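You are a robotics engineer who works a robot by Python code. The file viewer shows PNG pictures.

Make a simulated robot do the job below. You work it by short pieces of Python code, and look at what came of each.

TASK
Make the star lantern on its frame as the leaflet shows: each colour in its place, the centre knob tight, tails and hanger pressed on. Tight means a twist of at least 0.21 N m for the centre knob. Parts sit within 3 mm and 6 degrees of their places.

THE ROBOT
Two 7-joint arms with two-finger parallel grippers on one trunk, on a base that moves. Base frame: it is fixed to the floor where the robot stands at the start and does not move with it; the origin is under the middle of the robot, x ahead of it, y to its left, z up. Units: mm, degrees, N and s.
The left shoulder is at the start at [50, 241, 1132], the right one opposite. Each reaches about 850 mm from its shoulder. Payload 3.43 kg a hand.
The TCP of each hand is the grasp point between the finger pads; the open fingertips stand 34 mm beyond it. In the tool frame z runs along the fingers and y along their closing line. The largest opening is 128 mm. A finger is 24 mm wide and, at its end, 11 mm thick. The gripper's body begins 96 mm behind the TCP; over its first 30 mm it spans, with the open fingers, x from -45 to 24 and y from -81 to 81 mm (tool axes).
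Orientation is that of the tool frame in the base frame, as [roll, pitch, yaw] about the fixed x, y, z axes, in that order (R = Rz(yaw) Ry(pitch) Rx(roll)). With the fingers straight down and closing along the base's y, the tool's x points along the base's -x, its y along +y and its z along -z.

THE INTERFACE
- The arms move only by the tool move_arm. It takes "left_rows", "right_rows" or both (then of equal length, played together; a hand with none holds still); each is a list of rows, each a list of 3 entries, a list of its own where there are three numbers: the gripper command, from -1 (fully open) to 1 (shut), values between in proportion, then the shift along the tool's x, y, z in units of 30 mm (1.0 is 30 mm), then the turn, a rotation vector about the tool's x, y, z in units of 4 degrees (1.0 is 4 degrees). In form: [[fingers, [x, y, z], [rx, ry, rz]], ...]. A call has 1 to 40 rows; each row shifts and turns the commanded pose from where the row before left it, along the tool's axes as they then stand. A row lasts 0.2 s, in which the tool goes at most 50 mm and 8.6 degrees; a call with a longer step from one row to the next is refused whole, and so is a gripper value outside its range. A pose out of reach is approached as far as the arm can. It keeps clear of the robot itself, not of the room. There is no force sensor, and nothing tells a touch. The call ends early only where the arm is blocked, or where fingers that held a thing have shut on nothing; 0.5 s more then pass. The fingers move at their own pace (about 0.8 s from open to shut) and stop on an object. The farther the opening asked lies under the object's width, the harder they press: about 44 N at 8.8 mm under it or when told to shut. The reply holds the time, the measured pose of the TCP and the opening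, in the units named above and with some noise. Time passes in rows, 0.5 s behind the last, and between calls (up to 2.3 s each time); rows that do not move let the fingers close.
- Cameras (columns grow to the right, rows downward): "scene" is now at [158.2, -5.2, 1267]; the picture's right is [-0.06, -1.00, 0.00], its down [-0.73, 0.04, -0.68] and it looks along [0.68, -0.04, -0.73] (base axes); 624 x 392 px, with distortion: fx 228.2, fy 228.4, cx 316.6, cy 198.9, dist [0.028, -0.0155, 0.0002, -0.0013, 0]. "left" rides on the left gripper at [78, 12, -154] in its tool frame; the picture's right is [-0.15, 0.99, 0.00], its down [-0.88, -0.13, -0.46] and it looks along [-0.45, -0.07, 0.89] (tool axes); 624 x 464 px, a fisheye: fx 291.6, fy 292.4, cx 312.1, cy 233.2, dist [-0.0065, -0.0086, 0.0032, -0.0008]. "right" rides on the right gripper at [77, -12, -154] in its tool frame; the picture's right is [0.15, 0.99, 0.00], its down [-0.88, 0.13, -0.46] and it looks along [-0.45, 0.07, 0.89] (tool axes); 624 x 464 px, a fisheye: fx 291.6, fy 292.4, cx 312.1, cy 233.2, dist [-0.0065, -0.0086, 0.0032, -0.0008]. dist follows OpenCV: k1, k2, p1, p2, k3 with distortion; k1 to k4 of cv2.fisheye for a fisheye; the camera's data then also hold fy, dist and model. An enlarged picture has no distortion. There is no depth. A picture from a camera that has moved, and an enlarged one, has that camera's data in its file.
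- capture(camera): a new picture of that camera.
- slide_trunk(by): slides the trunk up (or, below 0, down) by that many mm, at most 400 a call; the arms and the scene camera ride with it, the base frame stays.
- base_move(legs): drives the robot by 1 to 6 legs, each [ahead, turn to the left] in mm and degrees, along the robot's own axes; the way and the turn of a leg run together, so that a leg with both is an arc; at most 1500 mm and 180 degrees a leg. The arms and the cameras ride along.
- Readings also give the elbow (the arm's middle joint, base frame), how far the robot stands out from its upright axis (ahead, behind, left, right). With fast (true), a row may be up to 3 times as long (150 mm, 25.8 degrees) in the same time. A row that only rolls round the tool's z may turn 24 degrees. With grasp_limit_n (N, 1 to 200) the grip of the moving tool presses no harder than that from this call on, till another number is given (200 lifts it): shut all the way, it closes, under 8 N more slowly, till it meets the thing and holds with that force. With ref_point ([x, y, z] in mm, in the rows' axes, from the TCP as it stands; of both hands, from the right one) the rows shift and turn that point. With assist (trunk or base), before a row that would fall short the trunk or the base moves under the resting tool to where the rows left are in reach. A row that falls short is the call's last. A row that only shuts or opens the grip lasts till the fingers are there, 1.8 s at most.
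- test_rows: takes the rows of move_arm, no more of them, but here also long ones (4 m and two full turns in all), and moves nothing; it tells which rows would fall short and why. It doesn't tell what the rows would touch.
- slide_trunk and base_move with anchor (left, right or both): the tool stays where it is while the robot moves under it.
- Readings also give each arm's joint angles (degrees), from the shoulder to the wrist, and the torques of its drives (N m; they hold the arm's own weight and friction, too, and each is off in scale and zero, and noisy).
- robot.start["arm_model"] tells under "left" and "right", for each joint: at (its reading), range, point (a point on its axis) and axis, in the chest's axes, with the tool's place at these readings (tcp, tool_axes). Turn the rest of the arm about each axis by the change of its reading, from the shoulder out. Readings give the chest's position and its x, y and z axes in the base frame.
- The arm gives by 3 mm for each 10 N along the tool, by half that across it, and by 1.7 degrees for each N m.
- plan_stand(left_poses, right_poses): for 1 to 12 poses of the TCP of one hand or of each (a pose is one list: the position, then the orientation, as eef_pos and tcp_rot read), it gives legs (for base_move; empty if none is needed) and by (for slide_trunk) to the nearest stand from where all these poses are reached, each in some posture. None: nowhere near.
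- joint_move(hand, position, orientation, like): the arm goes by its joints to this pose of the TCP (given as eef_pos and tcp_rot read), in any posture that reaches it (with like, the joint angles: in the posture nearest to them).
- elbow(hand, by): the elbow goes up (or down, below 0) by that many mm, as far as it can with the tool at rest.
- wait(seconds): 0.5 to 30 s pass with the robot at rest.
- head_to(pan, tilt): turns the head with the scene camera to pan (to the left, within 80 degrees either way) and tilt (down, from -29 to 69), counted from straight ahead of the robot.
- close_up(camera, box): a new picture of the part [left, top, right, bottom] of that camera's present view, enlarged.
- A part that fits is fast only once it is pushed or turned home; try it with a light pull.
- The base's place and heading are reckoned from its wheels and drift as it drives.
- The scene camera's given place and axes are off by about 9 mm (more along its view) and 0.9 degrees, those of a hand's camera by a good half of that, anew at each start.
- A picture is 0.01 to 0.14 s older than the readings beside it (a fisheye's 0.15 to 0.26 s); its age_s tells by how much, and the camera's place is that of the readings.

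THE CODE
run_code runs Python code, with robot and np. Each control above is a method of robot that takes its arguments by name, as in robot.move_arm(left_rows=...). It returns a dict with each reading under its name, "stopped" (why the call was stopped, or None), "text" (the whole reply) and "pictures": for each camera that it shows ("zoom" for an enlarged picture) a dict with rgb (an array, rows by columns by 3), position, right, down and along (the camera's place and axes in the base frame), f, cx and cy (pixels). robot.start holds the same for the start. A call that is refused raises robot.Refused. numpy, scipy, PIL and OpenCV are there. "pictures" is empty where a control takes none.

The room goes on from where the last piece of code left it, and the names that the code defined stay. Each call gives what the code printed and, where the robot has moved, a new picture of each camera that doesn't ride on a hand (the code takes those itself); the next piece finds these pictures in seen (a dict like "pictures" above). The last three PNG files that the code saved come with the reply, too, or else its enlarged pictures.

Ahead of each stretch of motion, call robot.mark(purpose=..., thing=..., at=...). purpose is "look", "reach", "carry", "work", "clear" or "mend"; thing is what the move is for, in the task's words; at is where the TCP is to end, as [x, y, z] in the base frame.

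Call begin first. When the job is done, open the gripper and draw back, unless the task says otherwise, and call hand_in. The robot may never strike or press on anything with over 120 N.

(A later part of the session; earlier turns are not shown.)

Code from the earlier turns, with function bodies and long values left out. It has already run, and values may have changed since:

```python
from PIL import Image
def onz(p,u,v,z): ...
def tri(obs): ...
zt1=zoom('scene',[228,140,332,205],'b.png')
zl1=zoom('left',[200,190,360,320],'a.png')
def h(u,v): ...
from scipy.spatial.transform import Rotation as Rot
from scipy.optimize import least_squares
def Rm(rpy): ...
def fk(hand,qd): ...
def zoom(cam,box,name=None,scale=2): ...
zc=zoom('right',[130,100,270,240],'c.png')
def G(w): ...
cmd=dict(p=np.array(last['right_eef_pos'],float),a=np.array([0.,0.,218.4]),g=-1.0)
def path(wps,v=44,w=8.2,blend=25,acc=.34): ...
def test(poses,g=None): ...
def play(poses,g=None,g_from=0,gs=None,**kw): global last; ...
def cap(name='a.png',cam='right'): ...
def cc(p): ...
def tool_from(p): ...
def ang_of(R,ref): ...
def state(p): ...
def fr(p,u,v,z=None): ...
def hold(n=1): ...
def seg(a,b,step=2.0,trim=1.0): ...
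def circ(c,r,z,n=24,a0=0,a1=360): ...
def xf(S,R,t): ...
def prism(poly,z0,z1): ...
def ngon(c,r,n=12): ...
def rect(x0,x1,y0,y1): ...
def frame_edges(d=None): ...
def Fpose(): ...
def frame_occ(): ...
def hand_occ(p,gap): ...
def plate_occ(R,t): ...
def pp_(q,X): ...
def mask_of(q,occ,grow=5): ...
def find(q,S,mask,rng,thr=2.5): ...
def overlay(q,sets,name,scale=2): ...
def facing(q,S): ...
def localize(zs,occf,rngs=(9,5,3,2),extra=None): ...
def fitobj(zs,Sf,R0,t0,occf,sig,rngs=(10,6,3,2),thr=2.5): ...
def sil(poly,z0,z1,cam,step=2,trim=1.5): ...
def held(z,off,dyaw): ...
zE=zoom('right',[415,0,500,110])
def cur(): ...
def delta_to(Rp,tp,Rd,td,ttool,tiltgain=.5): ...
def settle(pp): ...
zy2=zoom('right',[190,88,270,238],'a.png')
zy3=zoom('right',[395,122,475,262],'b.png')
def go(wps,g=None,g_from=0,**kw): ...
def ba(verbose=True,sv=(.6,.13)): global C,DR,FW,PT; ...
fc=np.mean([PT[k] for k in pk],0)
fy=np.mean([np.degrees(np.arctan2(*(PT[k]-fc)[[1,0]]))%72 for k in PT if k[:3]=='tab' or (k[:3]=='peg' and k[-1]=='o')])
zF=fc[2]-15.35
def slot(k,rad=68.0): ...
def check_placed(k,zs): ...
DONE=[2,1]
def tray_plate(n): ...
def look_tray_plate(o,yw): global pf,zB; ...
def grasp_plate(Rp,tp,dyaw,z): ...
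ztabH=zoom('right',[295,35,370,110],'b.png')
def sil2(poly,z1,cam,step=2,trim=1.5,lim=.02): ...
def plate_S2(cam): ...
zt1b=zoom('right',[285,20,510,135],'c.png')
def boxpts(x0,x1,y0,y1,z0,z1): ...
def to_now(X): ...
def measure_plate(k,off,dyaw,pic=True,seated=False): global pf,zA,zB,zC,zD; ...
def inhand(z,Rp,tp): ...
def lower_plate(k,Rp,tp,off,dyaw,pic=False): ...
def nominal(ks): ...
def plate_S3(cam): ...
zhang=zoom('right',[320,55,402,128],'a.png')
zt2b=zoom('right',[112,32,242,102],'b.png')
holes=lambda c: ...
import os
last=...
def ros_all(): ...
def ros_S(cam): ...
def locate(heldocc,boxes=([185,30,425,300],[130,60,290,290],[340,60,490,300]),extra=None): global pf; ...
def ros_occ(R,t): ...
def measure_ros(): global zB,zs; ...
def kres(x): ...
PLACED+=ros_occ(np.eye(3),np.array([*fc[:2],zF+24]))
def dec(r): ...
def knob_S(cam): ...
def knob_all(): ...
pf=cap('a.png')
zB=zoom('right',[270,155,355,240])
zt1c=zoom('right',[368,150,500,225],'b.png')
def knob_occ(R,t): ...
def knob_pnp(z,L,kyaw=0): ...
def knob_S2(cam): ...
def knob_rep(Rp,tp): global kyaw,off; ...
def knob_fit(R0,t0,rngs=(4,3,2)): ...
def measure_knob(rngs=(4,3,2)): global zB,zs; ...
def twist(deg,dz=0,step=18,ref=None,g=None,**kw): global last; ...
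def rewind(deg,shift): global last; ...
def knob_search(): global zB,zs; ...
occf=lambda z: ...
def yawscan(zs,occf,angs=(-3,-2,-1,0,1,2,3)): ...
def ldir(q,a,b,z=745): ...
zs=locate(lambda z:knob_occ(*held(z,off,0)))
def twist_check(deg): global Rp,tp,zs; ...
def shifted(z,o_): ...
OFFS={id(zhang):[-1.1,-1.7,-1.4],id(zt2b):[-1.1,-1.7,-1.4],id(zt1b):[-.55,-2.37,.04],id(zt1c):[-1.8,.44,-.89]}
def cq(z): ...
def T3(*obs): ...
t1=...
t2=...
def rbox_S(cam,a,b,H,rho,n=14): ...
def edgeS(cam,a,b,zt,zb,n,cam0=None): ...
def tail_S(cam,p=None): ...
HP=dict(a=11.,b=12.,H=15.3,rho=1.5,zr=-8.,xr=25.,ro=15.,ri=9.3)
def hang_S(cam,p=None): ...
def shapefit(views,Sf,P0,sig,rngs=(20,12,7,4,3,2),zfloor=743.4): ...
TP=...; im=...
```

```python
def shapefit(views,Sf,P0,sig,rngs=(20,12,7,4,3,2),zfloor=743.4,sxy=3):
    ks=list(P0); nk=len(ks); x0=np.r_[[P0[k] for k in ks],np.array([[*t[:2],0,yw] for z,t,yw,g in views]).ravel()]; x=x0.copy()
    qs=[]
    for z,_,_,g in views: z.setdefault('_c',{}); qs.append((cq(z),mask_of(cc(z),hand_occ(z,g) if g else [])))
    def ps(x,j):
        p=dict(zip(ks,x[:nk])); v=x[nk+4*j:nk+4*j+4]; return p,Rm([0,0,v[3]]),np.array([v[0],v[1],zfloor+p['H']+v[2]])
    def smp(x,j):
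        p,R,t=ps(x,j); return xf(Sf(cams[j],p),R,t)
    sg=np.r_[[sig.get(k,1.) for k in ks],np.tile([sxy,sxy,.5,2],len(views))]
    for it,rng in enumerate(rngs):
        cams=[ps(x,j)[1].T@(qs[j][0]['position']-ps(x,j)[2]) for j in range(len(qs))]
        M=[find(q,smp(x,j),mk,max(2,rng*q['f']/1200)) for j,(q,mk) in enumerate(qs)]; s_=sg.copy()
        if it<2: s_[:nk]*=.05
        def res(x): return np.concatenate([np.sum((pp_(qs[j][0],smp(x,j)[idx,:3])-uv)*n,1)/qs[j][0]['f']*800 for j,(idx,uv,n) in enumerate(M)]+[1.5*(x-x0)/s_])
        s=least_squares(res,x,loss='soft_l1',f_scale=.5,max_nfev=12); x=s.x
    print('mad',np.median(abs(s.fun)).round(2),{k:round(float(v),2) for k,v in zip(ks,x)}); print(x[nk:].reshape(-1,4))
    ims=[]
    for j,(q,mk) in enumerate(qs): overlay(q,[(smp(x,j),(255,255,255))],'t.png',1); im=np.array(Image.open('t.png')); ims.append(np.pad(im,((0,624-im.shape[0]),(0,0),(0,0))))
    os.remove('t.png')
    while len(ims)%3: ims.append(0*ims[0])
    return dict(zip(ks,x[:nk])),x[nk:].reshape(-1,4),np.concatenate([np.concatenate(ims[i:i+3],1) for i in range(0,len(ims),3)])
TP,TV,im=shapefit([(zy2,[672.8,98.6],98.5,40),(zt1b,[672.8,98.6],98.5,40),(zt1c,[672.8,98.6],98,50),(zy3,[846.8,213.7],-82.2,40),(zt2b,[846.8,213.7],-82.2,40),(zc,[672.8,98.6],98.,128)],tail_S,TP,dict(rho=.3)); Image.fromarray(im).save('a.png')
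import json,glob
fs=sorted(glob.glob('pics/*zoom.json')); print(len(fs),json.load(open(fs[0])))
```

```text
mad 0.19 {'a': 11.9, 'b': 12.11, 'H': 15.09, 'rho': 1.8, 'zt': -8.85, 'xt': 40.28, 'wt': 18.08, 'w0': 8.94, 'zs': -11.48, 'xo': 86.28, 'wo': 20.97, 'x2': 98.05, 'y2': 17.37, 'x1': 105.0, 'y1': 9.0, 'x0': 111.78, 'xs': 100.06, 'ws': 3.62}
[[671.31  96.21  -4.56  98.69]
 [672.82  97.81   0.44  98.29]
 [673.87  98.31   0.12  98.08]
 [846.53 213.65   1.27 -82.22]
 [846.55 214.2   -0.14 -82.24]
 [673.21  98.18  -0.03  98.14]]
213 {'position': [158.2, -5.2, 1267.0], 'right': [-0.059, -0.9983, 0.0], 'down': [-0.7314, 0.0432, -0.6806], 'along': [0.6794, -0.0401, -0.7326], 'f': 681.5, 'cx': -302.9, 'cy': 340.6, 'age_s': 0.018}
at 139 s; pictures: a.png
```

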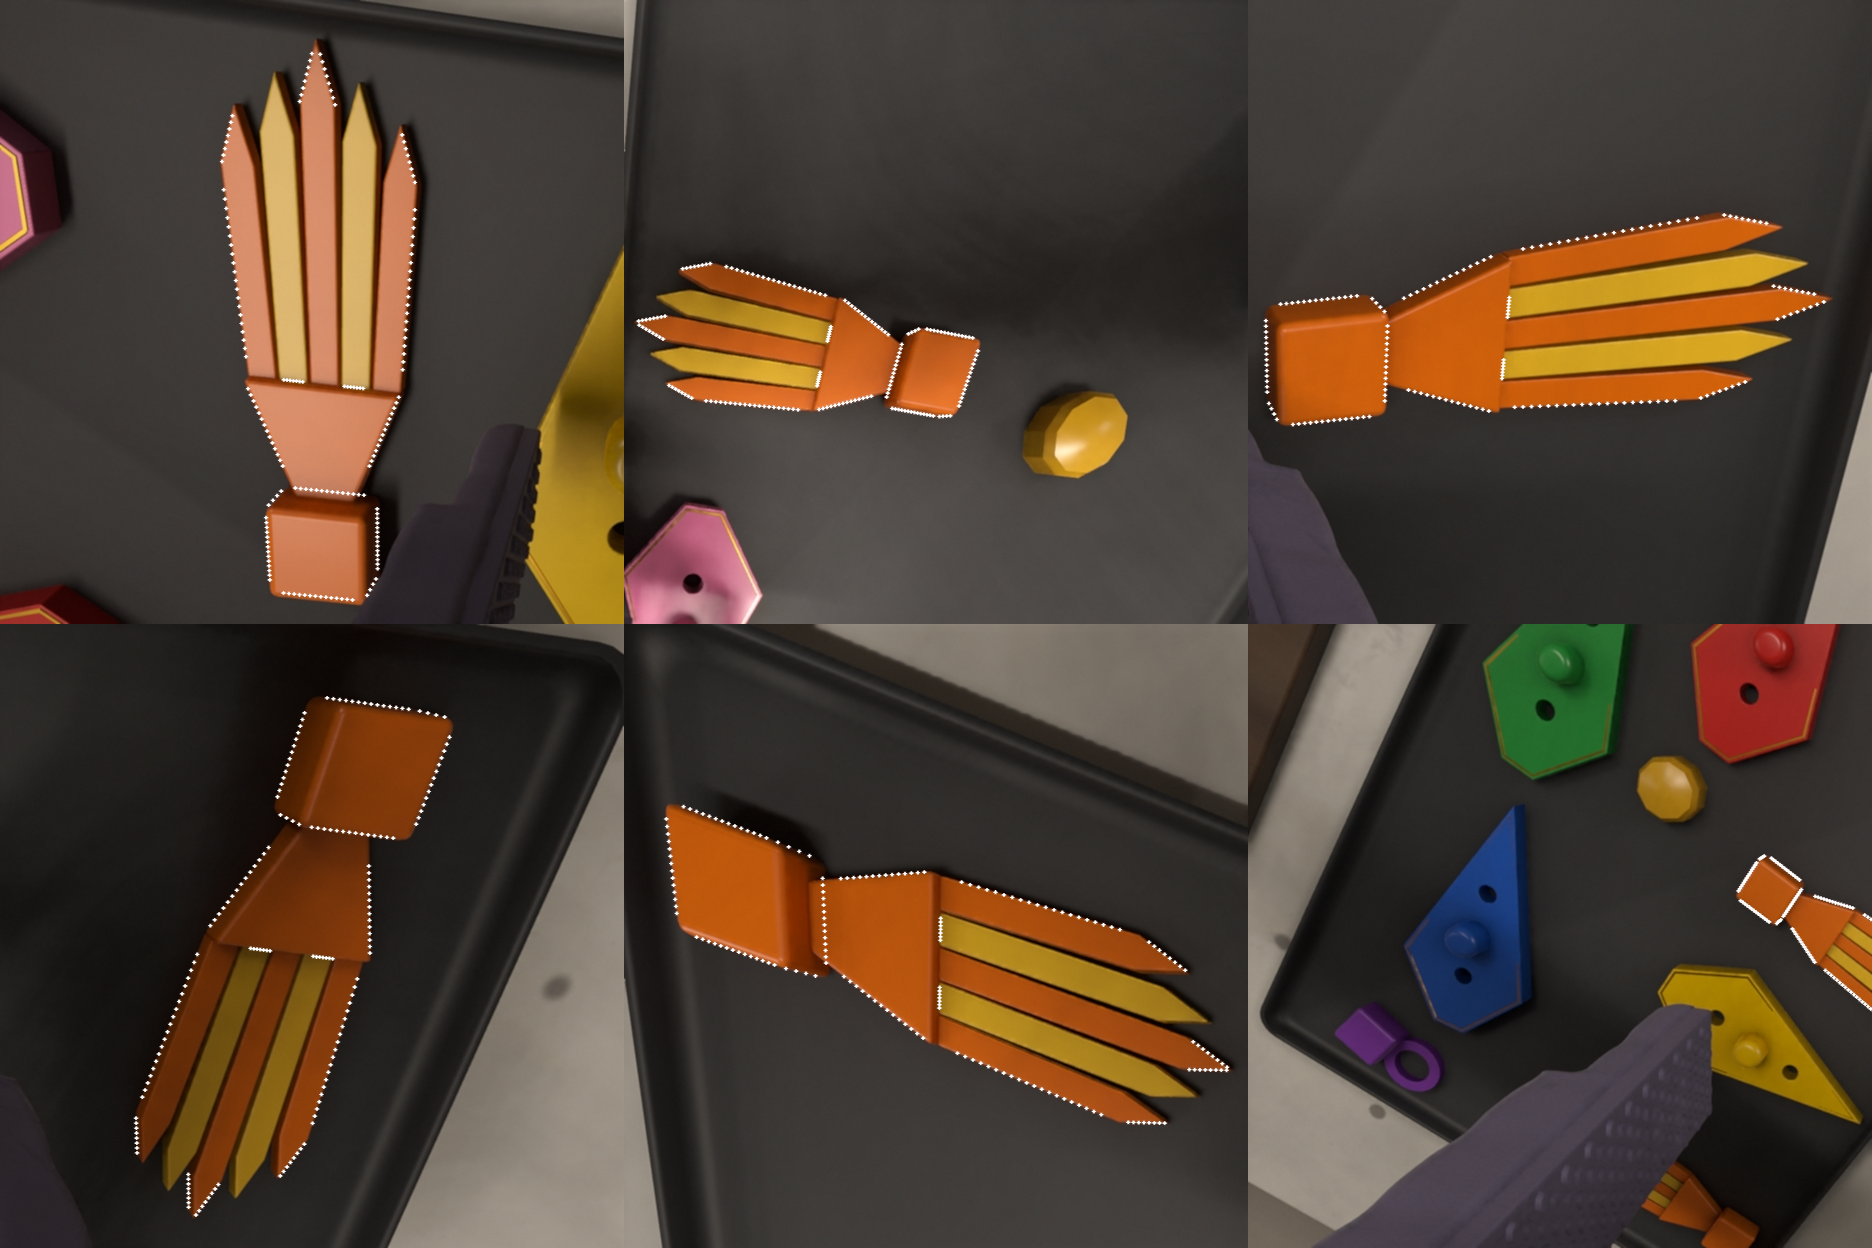

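```python
def loadz(fn):
    j=json.load(open(fn)); p={k:(np.array(v) if isinstance(v,list) else v) for k,v in j.items()}; p['rgb']=np.array(Image.open(fn[:-4]+'png').convert('RGB')); p['cam']='right'; return p
same=[f for f in fs if tuple(json.load(open(f))['position'])==tuple(zE['position'])]; zhang2=loadz(same[-2]); print(same)
_rb=rbox_S
def rbox_S(cam,a,b,H,rho,n=14):
    S=_rb(cam,a,b,H,rho,n); return S[n:] if cam[0]>12 else S
TP,TV,im=shapefit([(zt1b,[672.8,98],98.3,40),(zt1c,[673.8,98.3],98,50),(zy3,[846.5,213.7],-82.2,40),(zt2b,[846.5,214.2],-82.2,40),(zc,[673.2,98.2],98.,128)],tail_S,TP,dict(rho=.3),rngs=(5,4,3,2,2))
HP,HV,im=shapefit([(zhang,[890.4,-2.3],84,40),(zhang2,[889,-1.],84,0),(zc,[890,-2.3],84,128)],hang_S,HP,dict(rho=.3,a=2,b=2),rngs=(14,10,8,6,4,3,2)); Image.fromarray(im).save('a.png')
q=cq(zhang); R8=Rm([0,0,7.9])
for w,z in[((610,0),755),((1247,285),755),((500,0),755),((1247,340),755),((130,0),743.4),((1247,490),743.4)]: print(R8.T@(onz(q,*h(*w),z)-[*HV[0,:2],0]))
q=cq(zy3)
for w,z in[((1247,200),755),((775,1247),755),((1130,130),745),((640,1247),745),((1190,35),755),((1000,90),745)]: print('t2',R8.T@(onz(q,*h(*w),z)-[*TV[2,:2],0]))
```

```text
['pics/048_zoom.json', 'pics/049_zoom.json', 'pics/050_zoom.json', 'pics/051_zoom.json', 'pics/052_zoom.json']
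mad 0.18 {'a': 12.03, 'b': 12.09, 'H': 15.35, 'rho': 1.8, 'zt': -8.77, 'xt': 40.2, 'wt': 18.07, 'w0': 8.97, 'zs': -11.26, 'xo': 86.12, 'wo': 20.93, 'x2': 98.02, 'y2': 17.28, 'x1': 105.0, 'y1': 9.0, 'x0': 111.65, 'xs': 100.04, 'ws': 3.57}
[[672.8   97.96   0.16  98.3 ]
 [673.94  98.39  -0.21  98.15]
 [846.93 213.56   0.4  -82.29]
 [846.6  213.92  -0.21 -82.25]
 [673.12  98.38  -0.02  98.2 ]]
mad 0.13 {'a': 11.88, 'b': 11.76, 'H': 15.93, 'rho': 1.94, 'zr': -10.03, 'xr': 24.49, 'ro': 14.93, 'ri': 9.37}
[[890.51  -2.11   0.34  84.63]
 [889.88  -0.85  -0.26  84.72]
 [890.65  -2.28   0.03  84.1 ]]
[ 33.36  23.52 755.  ]
[ 32.33 -14.53 755.  ]
[ 31.57  29.06 755.  ]
[ 30.05 -15.74 755.  ]
[ 27.31  47.73 743.4 ]
[ 25.35 -22.45 743.4 ]
t2 [ 47.03  15.03 755.  ]
t2 [  46.6  -109.94  755.  ]
t2 [ 39.27  19.63 745.  ]
t2 [  36.42 -117.9   745.  ]
t2 [ 34.58  28.64 755.  ]
t2 [ 24.54  21.61 745.  ]
at 139 s; pictures: a.png
```

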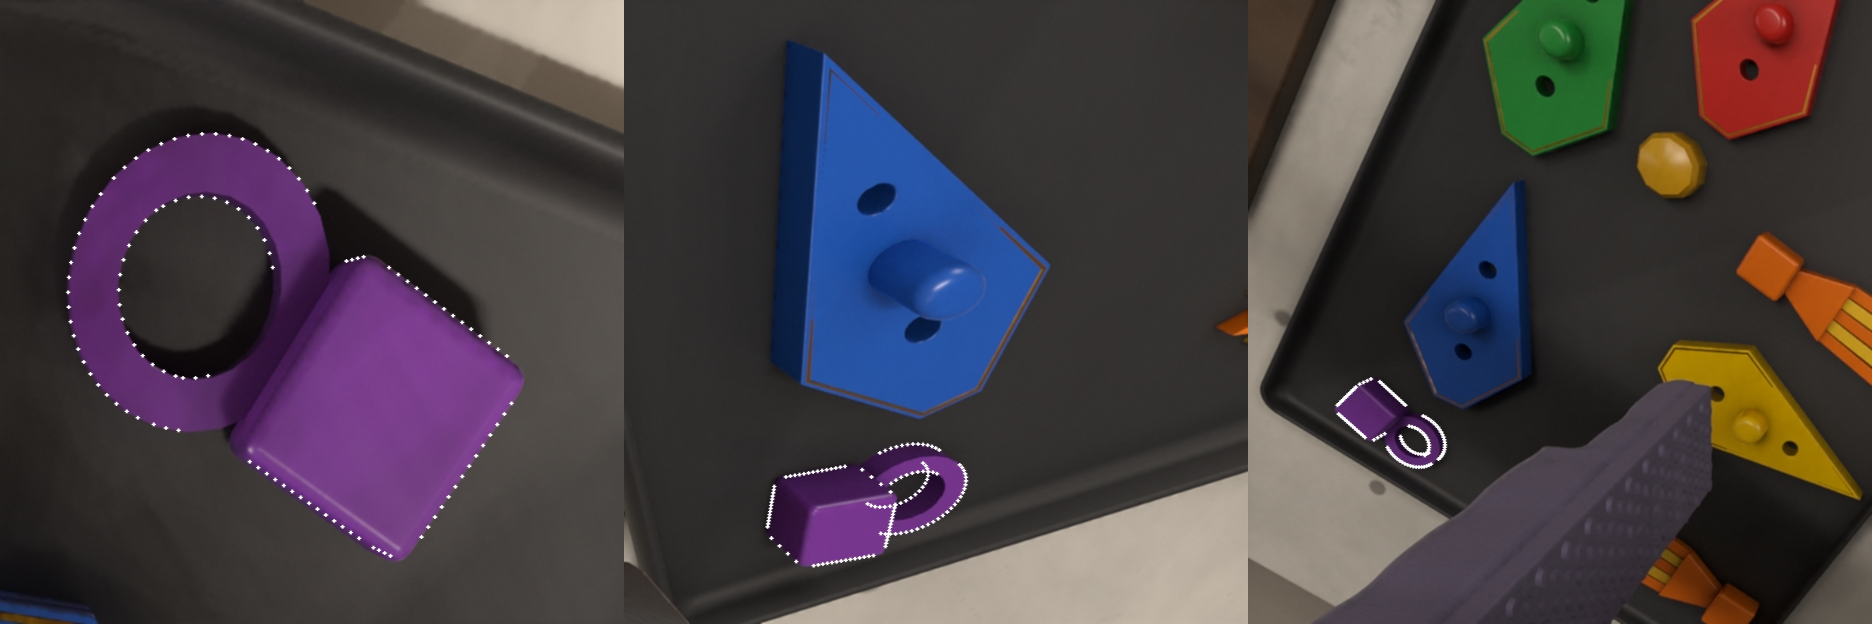

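```python
PLACED+=knob_occ(np.eye(3),np.array([*fc[:2],zF+41.3]))
ho=np.array([890.3,-1.8,759.3]); hy=84.6
wps=[[*cmd['p'][:2],868,cmd['a'][2]],[*ho[:2],850,hy+85],[*ho[:2],808,hy+90]]
test(path(wps+[[*ho[:2],784,hy+90]]),G(44))
robot.mark(purpose='clear',thing='centre knob',at=[*fc[:2],868])
r=play(hold(),G(44))
if r['right_finger_gap']>40:
    robot.mark(purpose='reach',thing='hanger',at=[*ho[:2],785])
    go(wps)
def look_part(Sf,o,yw,box,thr=2.):
    global pf,zB
    pf=cap('a.png'); zB=zoom('right',box)
    Rp,tp=fitobj([zB],Sf,Rm([0,0,yw]),o,lambda z:hand_occ(z,last['right_finger_gap']),[3,3,.4,.1,.1,1],rngs=(26,16,9,5,3,2),thr=thr); print(tp,Rot.from_matrix(Rp).as_euler('xyz',degrees=True)); state(zB)
    overlay(cc(zB),[(xf(Sf(Rp.T@(cc(zB)['position']-tp)),Rp,tp),(255,255,255))],'b.png',1); return Rp,tp
Rp,tp=look_part(hang_S,ho,hy,[275,145,380,240])
```

```text
15 every row is in reach
t 140.3 stopped None pos [718.4, -263.2, 823.7] [-179.8, -0.3, 83.1] gap 44.0 err [ 0.2 -1.7  0.3] [0.32 0.16 0.1 ]
  q [82.8, 105.8, -111.2, 97.9, -91.7, 61.9, -52.5] tau [0.59, 1.21, 7.89, -0.12, 0.03, 0.06, 0.06] elbow [481.9, -382.0, 1203.6] chest [155.5, 55.2, 1200.8]
t 143.7 stopped None pos [890.3, -2.3, 807.5] [179.7, -0.2, 174.5] gap 44.0 err [ 0.  -0.5 -0.5] [ 0.32  0.17 -0.1 ]
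  q [75.8, 49.6, -99.1, 46.3, -82.4, 69.3, -140.0] tau [13.46, 2.95, 6.02, -0.62, -0.09, -0.01, 0.04] elbow [648.6, -147.9, 1147.3] chest [155.3, 55.3, 1202.4]
obj corr [ 0.97  0.99  0.64  0.01  0.01 -0.38] n 100 mad px 0.31
[891.27  -0.81 759.94] [ 0.01 -0.01 84.22]
tool [890.44  -0.48 808.13   0.26  -0.   174.44] minus cmd [ 0.14  1.32  0.13  0.26 -0.   -0.16]
at 144 s; pictures: scene, a.png, b.png
```

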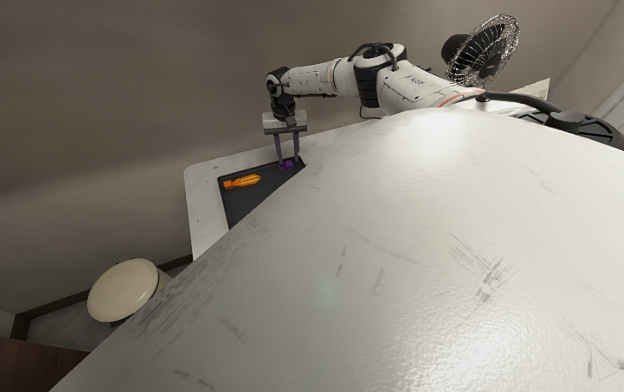

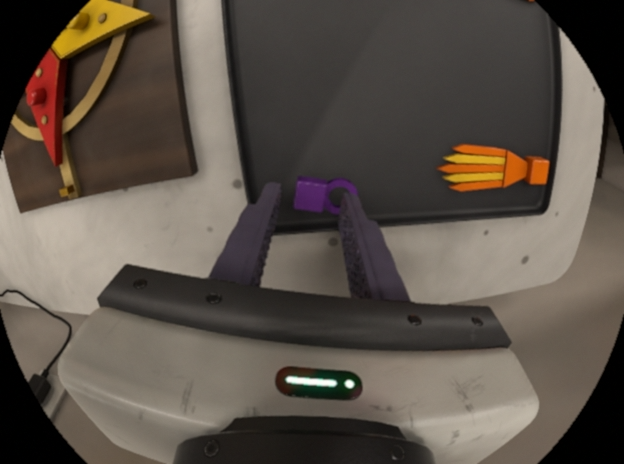

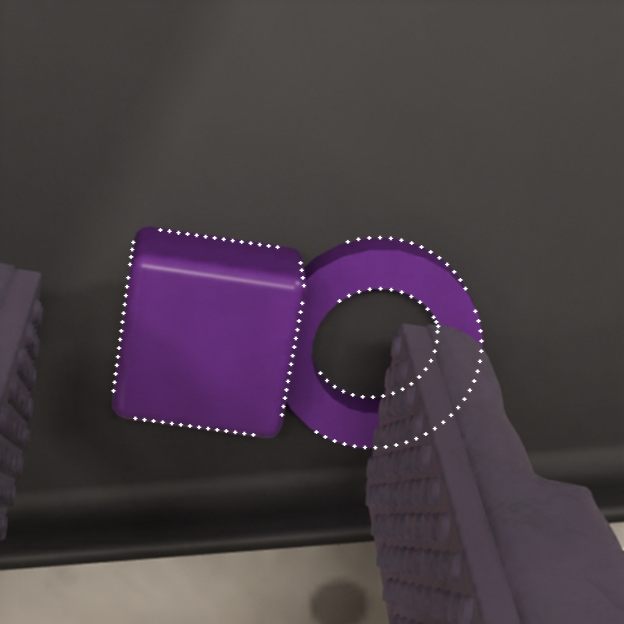

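```python
zhang3=zB
m=state(zB)[0]; d=np.r_[np.array([891.1,-.8,784.3])-m[:3],0,0,0]; print(d)
pp=settle(path([cur()+d],v=18,acc=.5)); play(pp,G(36))
Rp,tp=look_part(hang_S,tp*[1,1,0]+[0,0,759.4],hy,[275,160,380,255])
print(inhand(zB,Rp,tp))
```

```text
tool [890.44  -0.48 808.13   0.26  -0.   174.44] minus cmd [ 0.14  1.32  0.13  0.26 -0.   -0.16]
[  0.66  -0.32 -23.83   0.     0.     0.  ]
t 144.8 stopped None pos [890.3, -3.6, 783.8] [179.7, -0.2, 174.5] gap 35.8 err [-0.66 -1.48 -0.37] [ 0.32  0.17 -0.1 ]
  q [72.8, 47.2, -98.5, 41.7, -81.4, 67.2, -142.3] tau [12.92, 2.55, 5.97, -1.1, 0.02, 0.05, -0.04] elbow [646.0, -137.0, 1130.5] chest [155.2, 55.2, 1202.4]
obj corr [ 0.21 -1.29 -0.19 -0.   -0.   -0.94] n 53 mad px 0.19
[891.48  -2.1  759.21] [-0.    0.   83.66]
tool [890.94  -2.2  785.17   0.26   0.04 174.36] minus cmd [-0.02 -0.08  1.    0.26  0.04 -0.24]
[-0.55  0.04 25.96]
at 145 s; pictures: scene, a.png, b.png
```

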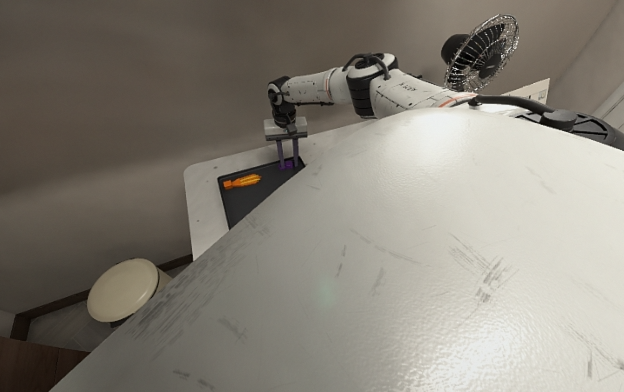

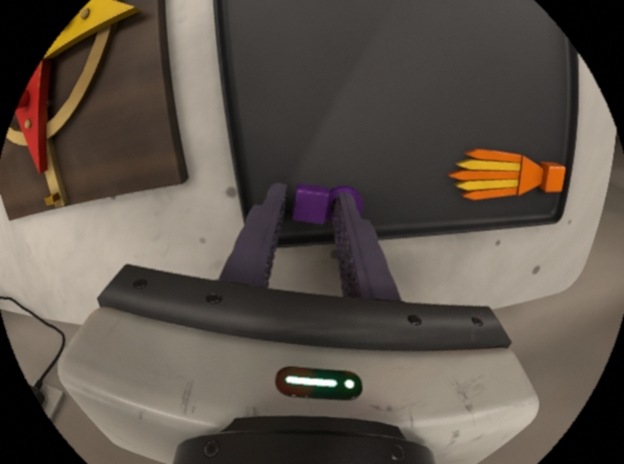

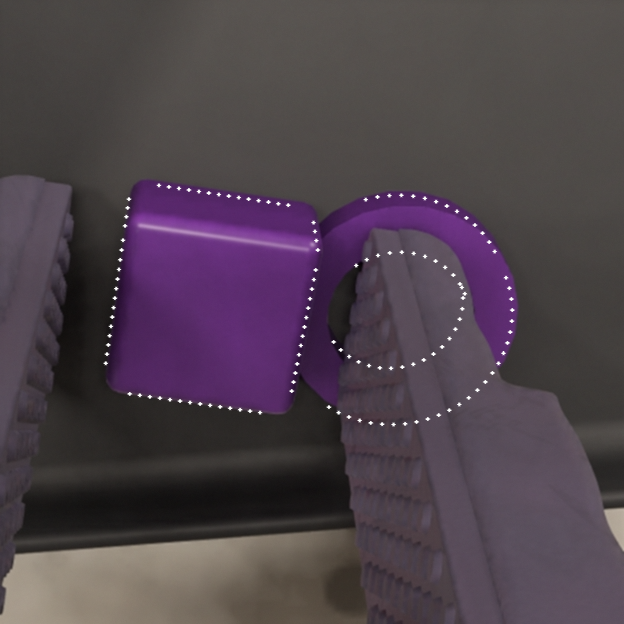

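```python
zhang4=zB
r=play(hold(),1.0)
HP,HV,im=shapefit([(zhang,[890.5,-2.1],84.6,40),(zhang2,[889.9,-.85],84.6,0),(zhang3,[891.2,-.8],84.4,44),(zhang4,[891.4,-2.1],84.4,36)],hang_S,HP,dict(rho=.3),rngs=(4,3,2,2))
RF=Rm([0,0,fy]); ztab=PT['tabL'][2]; print('tab top over frame',ztab-zF)
print([RF.T@(onz(cc(ztabH),*h(*w),ztab-.7)-fc) for w in[(603,571),(711,672),(580,737),(473,637)]])
ztabL=loadz(same[0]); print([RF.T@(onz(cc(ztabL),*h(*w),ztab-.7)-fc) for w in[(748,163),(779,190),(780,237),(749,208)]], 166*np.cos(np.radians(144)),166*np.sin(np.radians(144)))
```

```text
t 145.5 stopped None pos [890.3, -3.6, 783.9] [179.7, -0.2, 174.5] gap 23.3 err [-0.66 -1.48 -0.27] [ 0.32  0.17 -0.1 ]
  q [72.8, 47.2, -98.5, 41.7, -81.4, 67.2, -142.3] tau [12.83, 3.3, 6.1, -1.01, 0.05, 0.07, -0.02] elbow [646.0, -137.0, 1130.5] chest [155.2, 55.2, 1202.4]
mad 0.18 {'a': 11.71, 'b': 11.85, 'H': 16.11, 'rho': 1.76, 'zr': -10.19, 'xr': 24.68, 'ro': 14.97, 'ri': 9.36}
[[890.47  -2.31  -0.07  84.55]
 [891.    -0.11  -1.29  84.62]
 [891.24  -0.92   0.51  84.06]
 [890.7   -2.11   0.91  84.01]]
tab top over frame 10.732966786575616
[array([169.83,   0.02,  -5.32]), array([165.94,  -7.02,  -5.32]), array([161.67,  -0.15,  -5.32]), array([165.6 ,   6.79,  -5.32])]
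[array([-140.2 ,   98.18,   -5.32]), array([-134.51,  101.07,   -5.32]), array([-128.42,   98.39,   -5.32]), array([-134.5 ,   95.6 ,   -5.32])] -134.29682106624125 97.57235188055056
at 146 s; pictures: scene
```

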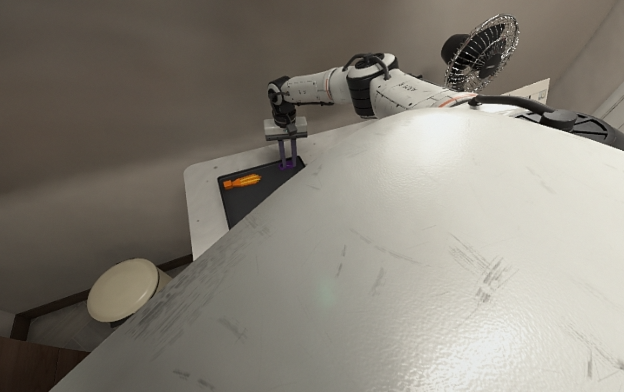

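```python
fy=7.42
PLACED=[o_ for j in DONE for o_ in plate_occ(Rm([0,0,fy+72*j]),slot(j))]+ros_occ(np.eye(3),np.array([*fc[:2],zF+24]))+knob_occ(np.eye(3),np.array([*fc[:2],zF+41.3]))
def tabseat(k,H): s=slot(k,165.85); s[2]=zF+H; return s
off=np.array([0,0,25.2]); t=tabseat(0,16)+[0,0,25.2]
robot.mark(purpose='carry',thing='hanger',at=t.tolist())
go([[*cmd['p'][:2],832,cmd['a'][2]],[*t[:2],836,fy+90],[*t[:2],t[2]+17,fy+90]],v=40,blend=20)
def hang_occ(R,t): return [prism(rect(-12,12,-12,12),-16,0)@R.T+t,prism(ngon([24.6,0],15.3),-16,-10)@R.T+t]
def tab_pts(k):
    a,b=(4,7) if k==0 else (6,3); return xf(boxpts(-a,a,-b,b,0,10.7),Rm([0,0,fy]),tabseat(k,0))
def measure_part(k,Sf,occ,H,dyaw,tyaw,box,boxes,rngs=(14,9,5,3,2),sig=(2,.4,.7,.3,.3,.4)):
    global zs,zB,off
    zs=locate(lambda z:occ(*held(z,off,dyaw)),boxes); zB=zoom('right',box)
    R0,t0=held(zB,off,dyaw); Rt_=tool_from(zB)[1]; sg=np.array(sig,float)
    if abs(Rt_[0,0])<.7: sg[[0,1,3,4]]=sg[[1,0,4,3]]
    Rp,tp=fitobj([zB],Sf,R0,t0,lambda z:hand_occ(z,last['right_finger_gap']),sg,rngs=rngs,thr=1.5)
    off=inhand(zB,Rp,tp); bot=tp-H*Rp[:,2]
    print('bottom minus seat (frame axes)',Rm([0,0,fy]).T@(bot-tabseat(k,0)),'axis',np.degrees(Rp[:2,2]),'yaw',round((Rot.from_matrix(Rp).as_euler('xyz',degrees=True)[2]-tyaw+180)%360-180,2),'in hand',off)
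    SF=xf(frame_edges(),*Fpose())
    overlay(cc(zs[0]),[(SF,(255,0,0)),(nominal(DONE),(255,255,255))],'a.png',1)
    overlay(cc(zB),[(SF,(255,0,0)),(tab_pts(k),(0,255,255)),(xf(Sf(Rp.T@(cc(zB)['position']-tp)),Rp,tp),(255,255,255))],'b.png',2)
    return Rp,tp
HB=([125,100,290,290],[200,120,300,285],[70,120,200,275])
Rp,tp=measure_part(0,hang_S,hang_occ,16.1,-90,fy,[265,155,370,250],HB)
```

```text
t 148.6 stopped None pos [881.0, -240.1, 818.8] [-180.0, -0.1, 97.7] gap 23.3 err [-1.4  -0.45 -1.55] [0.1  0.01 0.28]
  q [73.4, 74.0, -101.7, 48.0, -74.0, 66.6, -87.9] tau [7.47, 4.2, 6.15, -1.67, 0.03, -0.02, -0.01] elbow [604.8, -269.5, 1168.6] chest [155.2, 55.2, 1201.9]
view corr [ 1.47 -0.3  -0.36  0.07  0.01  0.09] n 88 mad px 0.29
view corr [ 1.61 -0.25 -0.53  0.07 -0.03  0.1 ] n 204 mad px 0.27
obj corr [-0.38 -0.01  0.63  0.04  0.04  0.02] n 54 mad px 0.25
bottom minus seat (frame axes) [-0.73  0.24 16.33] axis [ 0.11 -0.16] yaw 0.07 in hand [ 0.04 -0.38 24.57]
at 149 s; pictures: scene, a.png, b.png
```

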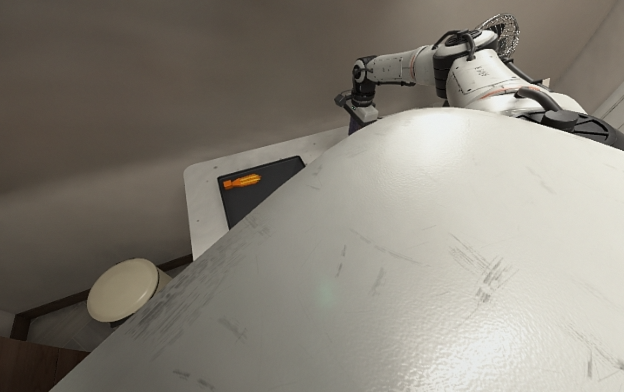

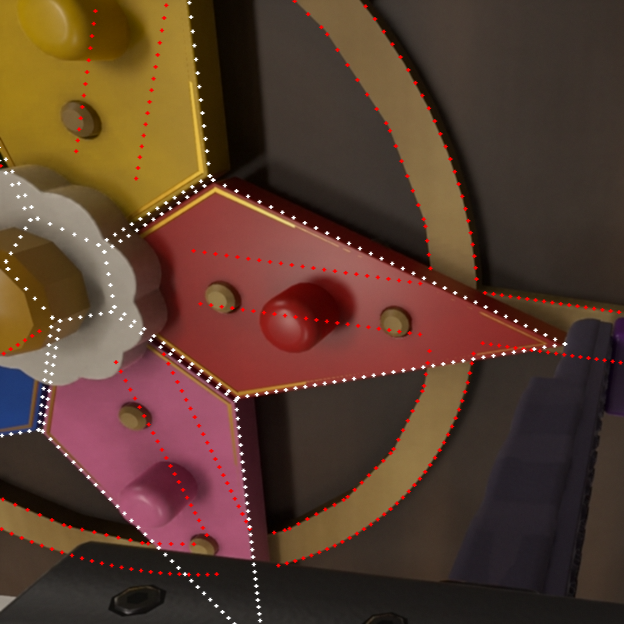

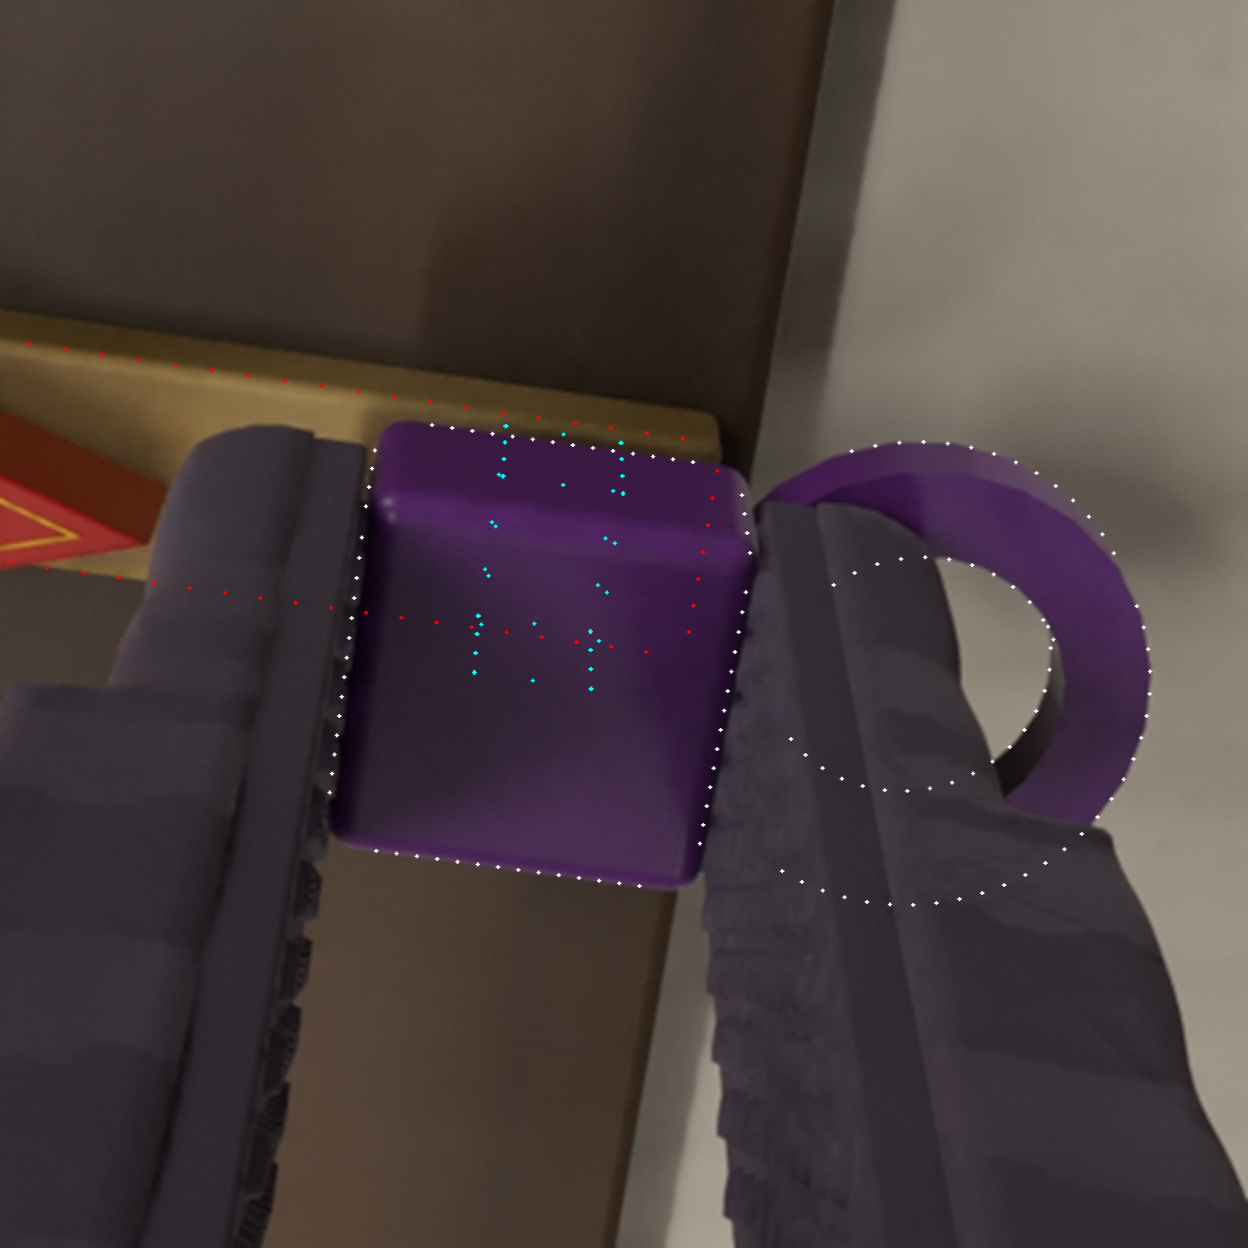

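```python
def lateral(k,Rp,tp,H): return np.r_[(tabseat(k,0)-(tp-H*Rp[:,2]))[:2],0,0,0,0]
def downs(a,zz): c=cur(); return play(np.array([c+a+[0,0,z,0,0,0] for z in zz]))
downs(lateral(0,Rp,tp,16.1),(-2.5,-5.5,-8.5,-11,-11))
Rp,tp=measure_part(0,hang_S,hang_occ,16.1,-90,fy,[265,155,370,250],HB,rngs=(6,4,2))
Image.open('b.png').resize((624,624)).save('b.png')
```

```text
t 149.9 stopped None pos [882.3, -241.0, 808.7] [-179.8, 0.0, 97.7] gap 23.3 err [-0.86 -1.21 -0.65] [-0.03  0.2   0.28]
  q [71.6, 72.7, -101.6, 46.1, -72.7, 65.5, -89.0] tau [7.35, 4.83, 5.91, -2.09, 0.0, 0.03, 0.02] elbow [607.5, -265.5, 1164.1] chest [155.3, 55.2, 1201.9]
view corr [ 1.49  1.03  0.01 -0.03  0.04  0.01] n 78 mad px 0.29
view corr [ 1.3   1.13  0.08 -0.01  0.08  0.04] n 161 mad px 0.28
obj corr [-0.03  0.08  0.25  0.03  0.02 -0.  ] n 54 mad px 0.14
bottom minus seat (frame axes) [-0.33 -0.55  6.62] axis [ 0.03 -0.06] yaw 0.17 in hand [ 0.12 -0.4  24.32]
at 150 s; pictures: scene, a.png, b.png
```

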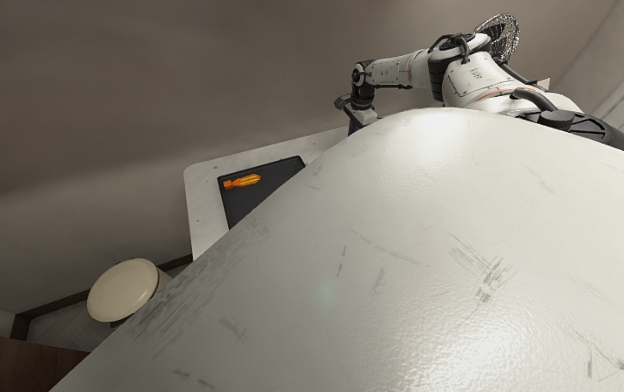

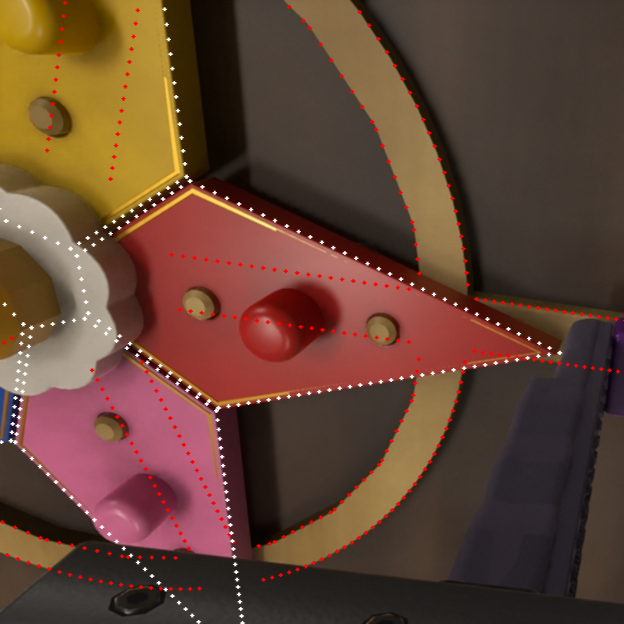

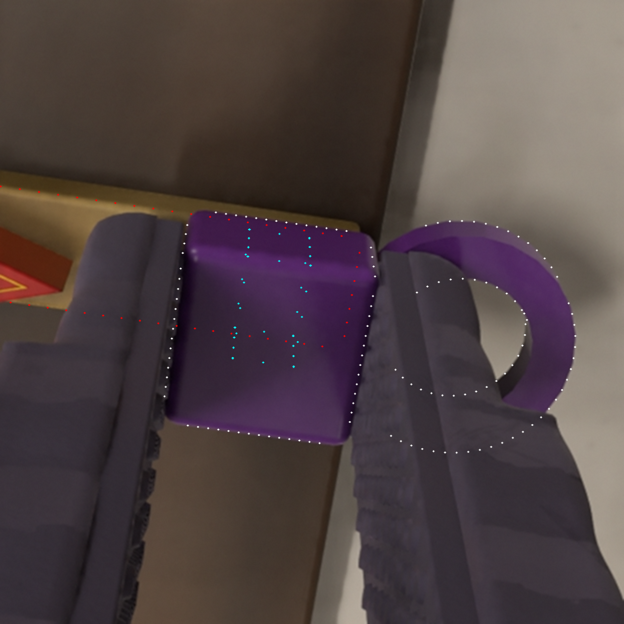

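```python
robot.mark(purpose='work',thing='hanger',at=(tabseat(0,16)+[0,0,24.3]).tolist())
tau0=np.array(last['right_joint torques'])
def force(r,tau0):
    qq=np.array(r['right_joint angles']); Rch=np.array(r['chest axes']).T
    def P_(qq): p,R,_=fk('right',qq); return Rch@(p+R@[0,0,35])
    J=np.array([(P_(qq+e*.1)-P_(qq))/np.radians(.1)/1000 for e in np.eye(7)]); w=1/np.array([.8,.8,.6,.6,.15,.2,.06])
    return np.linalg.lstsq(J*w[:,None],(np.array(r['right_joint torques'])-tau0)*w,rcond=None)[0]
r=downs(.7*lateral(0,Rp,tp,16.1),(-4,-8,-11.5,-14.5,-14.5)); print('force',force(r,tau0))
Rp,tp=measure_part(0,hang_S,hang_occ,16.1,-90,fy,[265,155,370,250],HB,rngs=(9,6,4,2))
```

```text
t 151.0 stopped None pos [882.0, -240.3, 802.7] [179.5, -0.1, 97.7] gap 23.3 err [-1.34 -0.92  7.85] [ 0.16 -0.48  0.28]
  q [70.2, 71.7, -101.4, 44.7, -71.7, 64.5, -89.7] tau [4.3, 1.66, 4.11, -0.69, 0.12, -0.86, 0.13] elbow [608.2, -258.2, 1159.0] chest [152.0, 55.8, 1202.4]
force [  3.25   1.12 -14.34]
view corr [ 0.85 -0.34 -0.06  0.25  0.02  0.08] n 73 mad px 0.29
view corr [ 0.72 -0.1   0.01  0.32  0.04  0.09] n 145 mad px 0.27
obj corr [-0.11  0.16  0.21  0.03  0.02 -0.07] n 55 mad px 0.21
bottom minus seat (frame axes) [-0.15  0.01  0.89] axis [-0.32 -0.28] yaw -0.05 in hand [ 0.29 -0.48 24.1 ]
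at 151 s; pictures: scene, a.png, b.png
```

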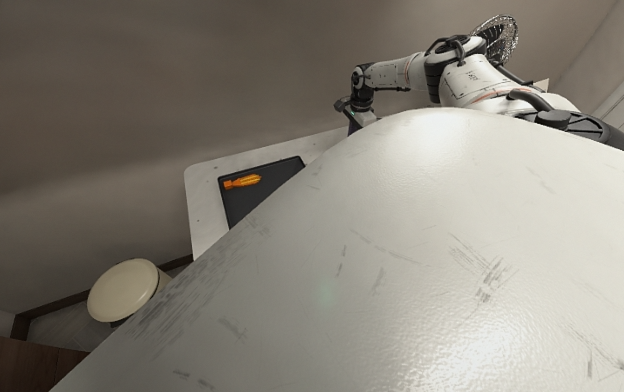

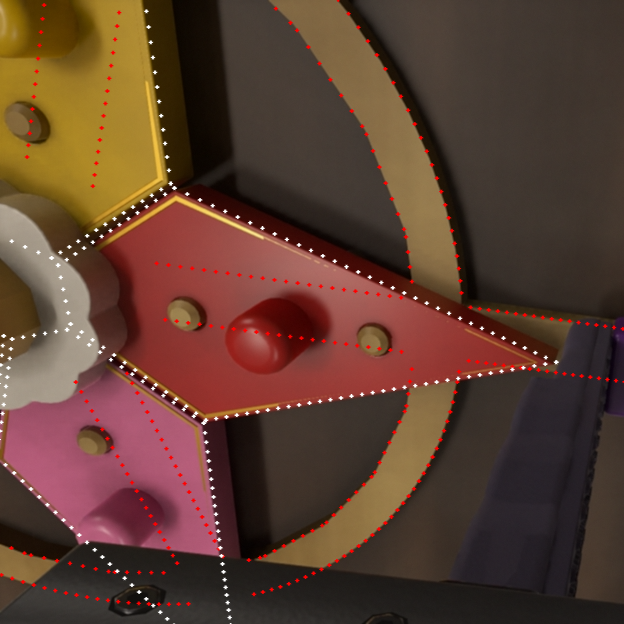

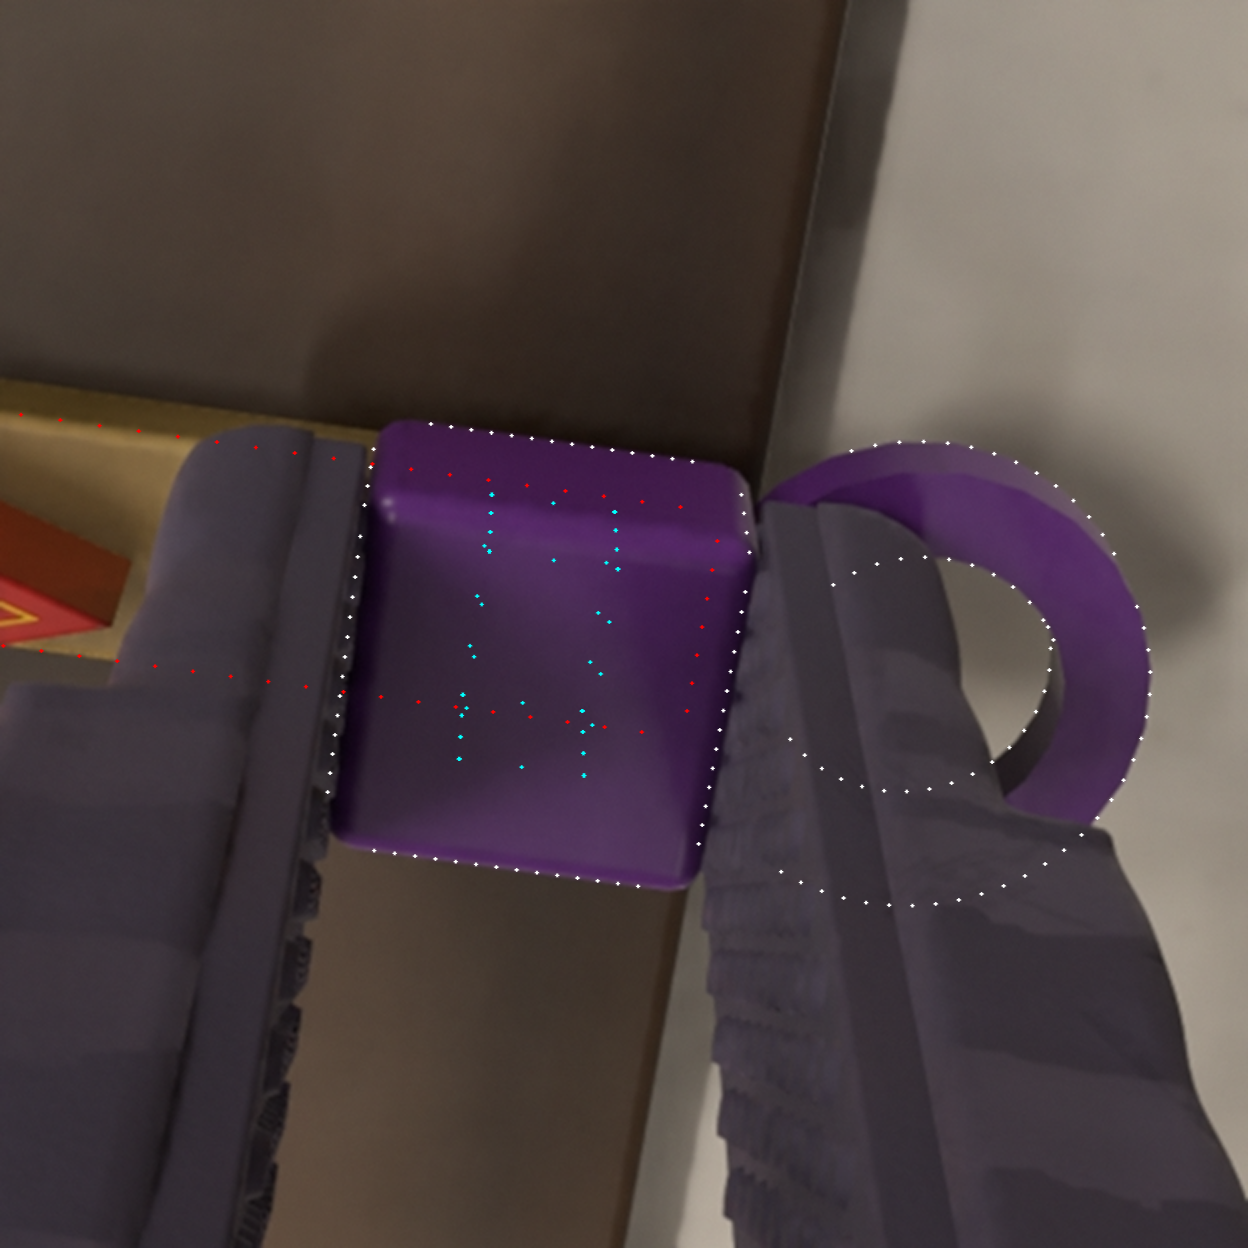

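```python
ztool0=tool_from(zB)[0]; print(ztool0)
r=downs(np.zeros(6),(-4,-7,-7)); print('force',force(r,tau0))
off=np.array([0.04,-.38,24.6])
Rp,tp=measure_part(0,hang_S,hang_occ,16.1,-90,fy,[265,155,370,250],HB,rngs=(9,6,4,2)); print(tool_from(zB)[0])
Image.open('b.png').resize((624,624)).save('b.png'); os.remove('a.png')
```

```text
[ 882.53 -240.07  803.25]
t 151.7 stopped None pos [882.1, -240.3, 802.6] [179.5, -0.1, 97.6] gap 23.3 err [-1.24 -0.92 14.75] [ 0.16 -0.48  0.18]
  q [69.7, 71.4, -101.1, 43.9, -71.3, 64.4, -90.1] tau [-0.88, -0.56, 1.47, 0.53, 0.21, -0.74, 0.15] elbow [608.8, -262.5, 1157.7] chest [152.0, 57.4, 1202.9]
force [  2.9    1.26 -28.73]
view corr [ 0.73 -0.35 -0.07  0.23  0.02  0.04] n 72 mad px 0.28
view corr [ 0.62 -0.11 -0.01  0.31  0.04  0.05] n 145 mad px 0.27
obj corr [-0.11  0.18  0.35  0.03  0.02 -0.04] n 55 mad px 0.22
bottom minus seat (frame axes) [-0.13 -0.04  0.78] axis [-0.4 -0.3] yaw -0.07 in hand [ 0.23 -0.46 24.25]
[ 882.48 -240.08  803.28]
at 152 s; pictures: scene, b.png
```

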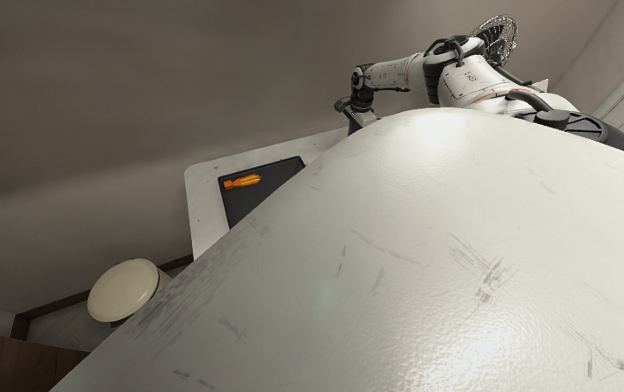

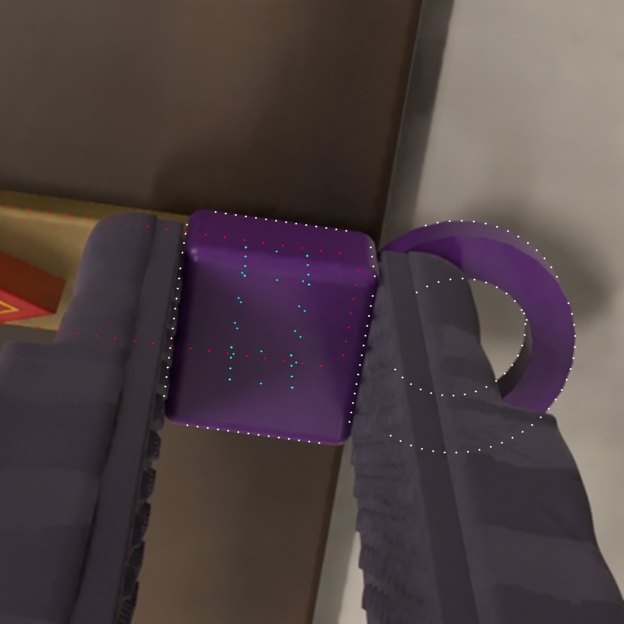

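```python
zBp=zB
r=downs(np.zeros(6),(8,15,18,20.5,20.5)); print('force',force(r,tau0))
Rp,tp=measure_part(0,hang_S,hang_occ,16.1,-90,fy,[265,155,370,250],HB,rngs=(6,4,2))
Image.fromarray(np.concatenate([zBp['rgb'],zB['rgb']],1)).save('b.png'); os.remove('a.png')
```

```text
t 153.0 stopped None pos [881.6, -240.2, 807.2] [179.3, -0.1, 97.7] gap 23.3 err [-1.74 -0.82 -1.15] [ 0.19 -0.68  0.28]
  q [71.3, 73.4, -101.1, 47.6, -73.4, 64.4, -88.2] tau [9.38, 5.48, 6.77, -2.06, 0.05, 0.28, 0.11] elbow [606.8, -265.4, 1164.4] chest [155.0, 55.6, 1201.8]
force [-1.03  0.2   5.9 ]
view corr [-0.11 -0.29  0.    0.49 -0.24  0.21] n 74 mad px 0.31
view corr [ 0.06 -0.17  0.02  0.52 -0.3   0.21] n 145 mad px 0.27
obj corr [-0.04  0.12  0.2   0.02  0.01 -0.08] n 55 mad px 0.18
bottom minus seat (frame axes) [0.11 0.55 2.71] axis [-0.41 -0.61] yaw -0.09 in hand [ 0.36 -0.48 24.04]
at 153 s; pictures: scene, b.png
```

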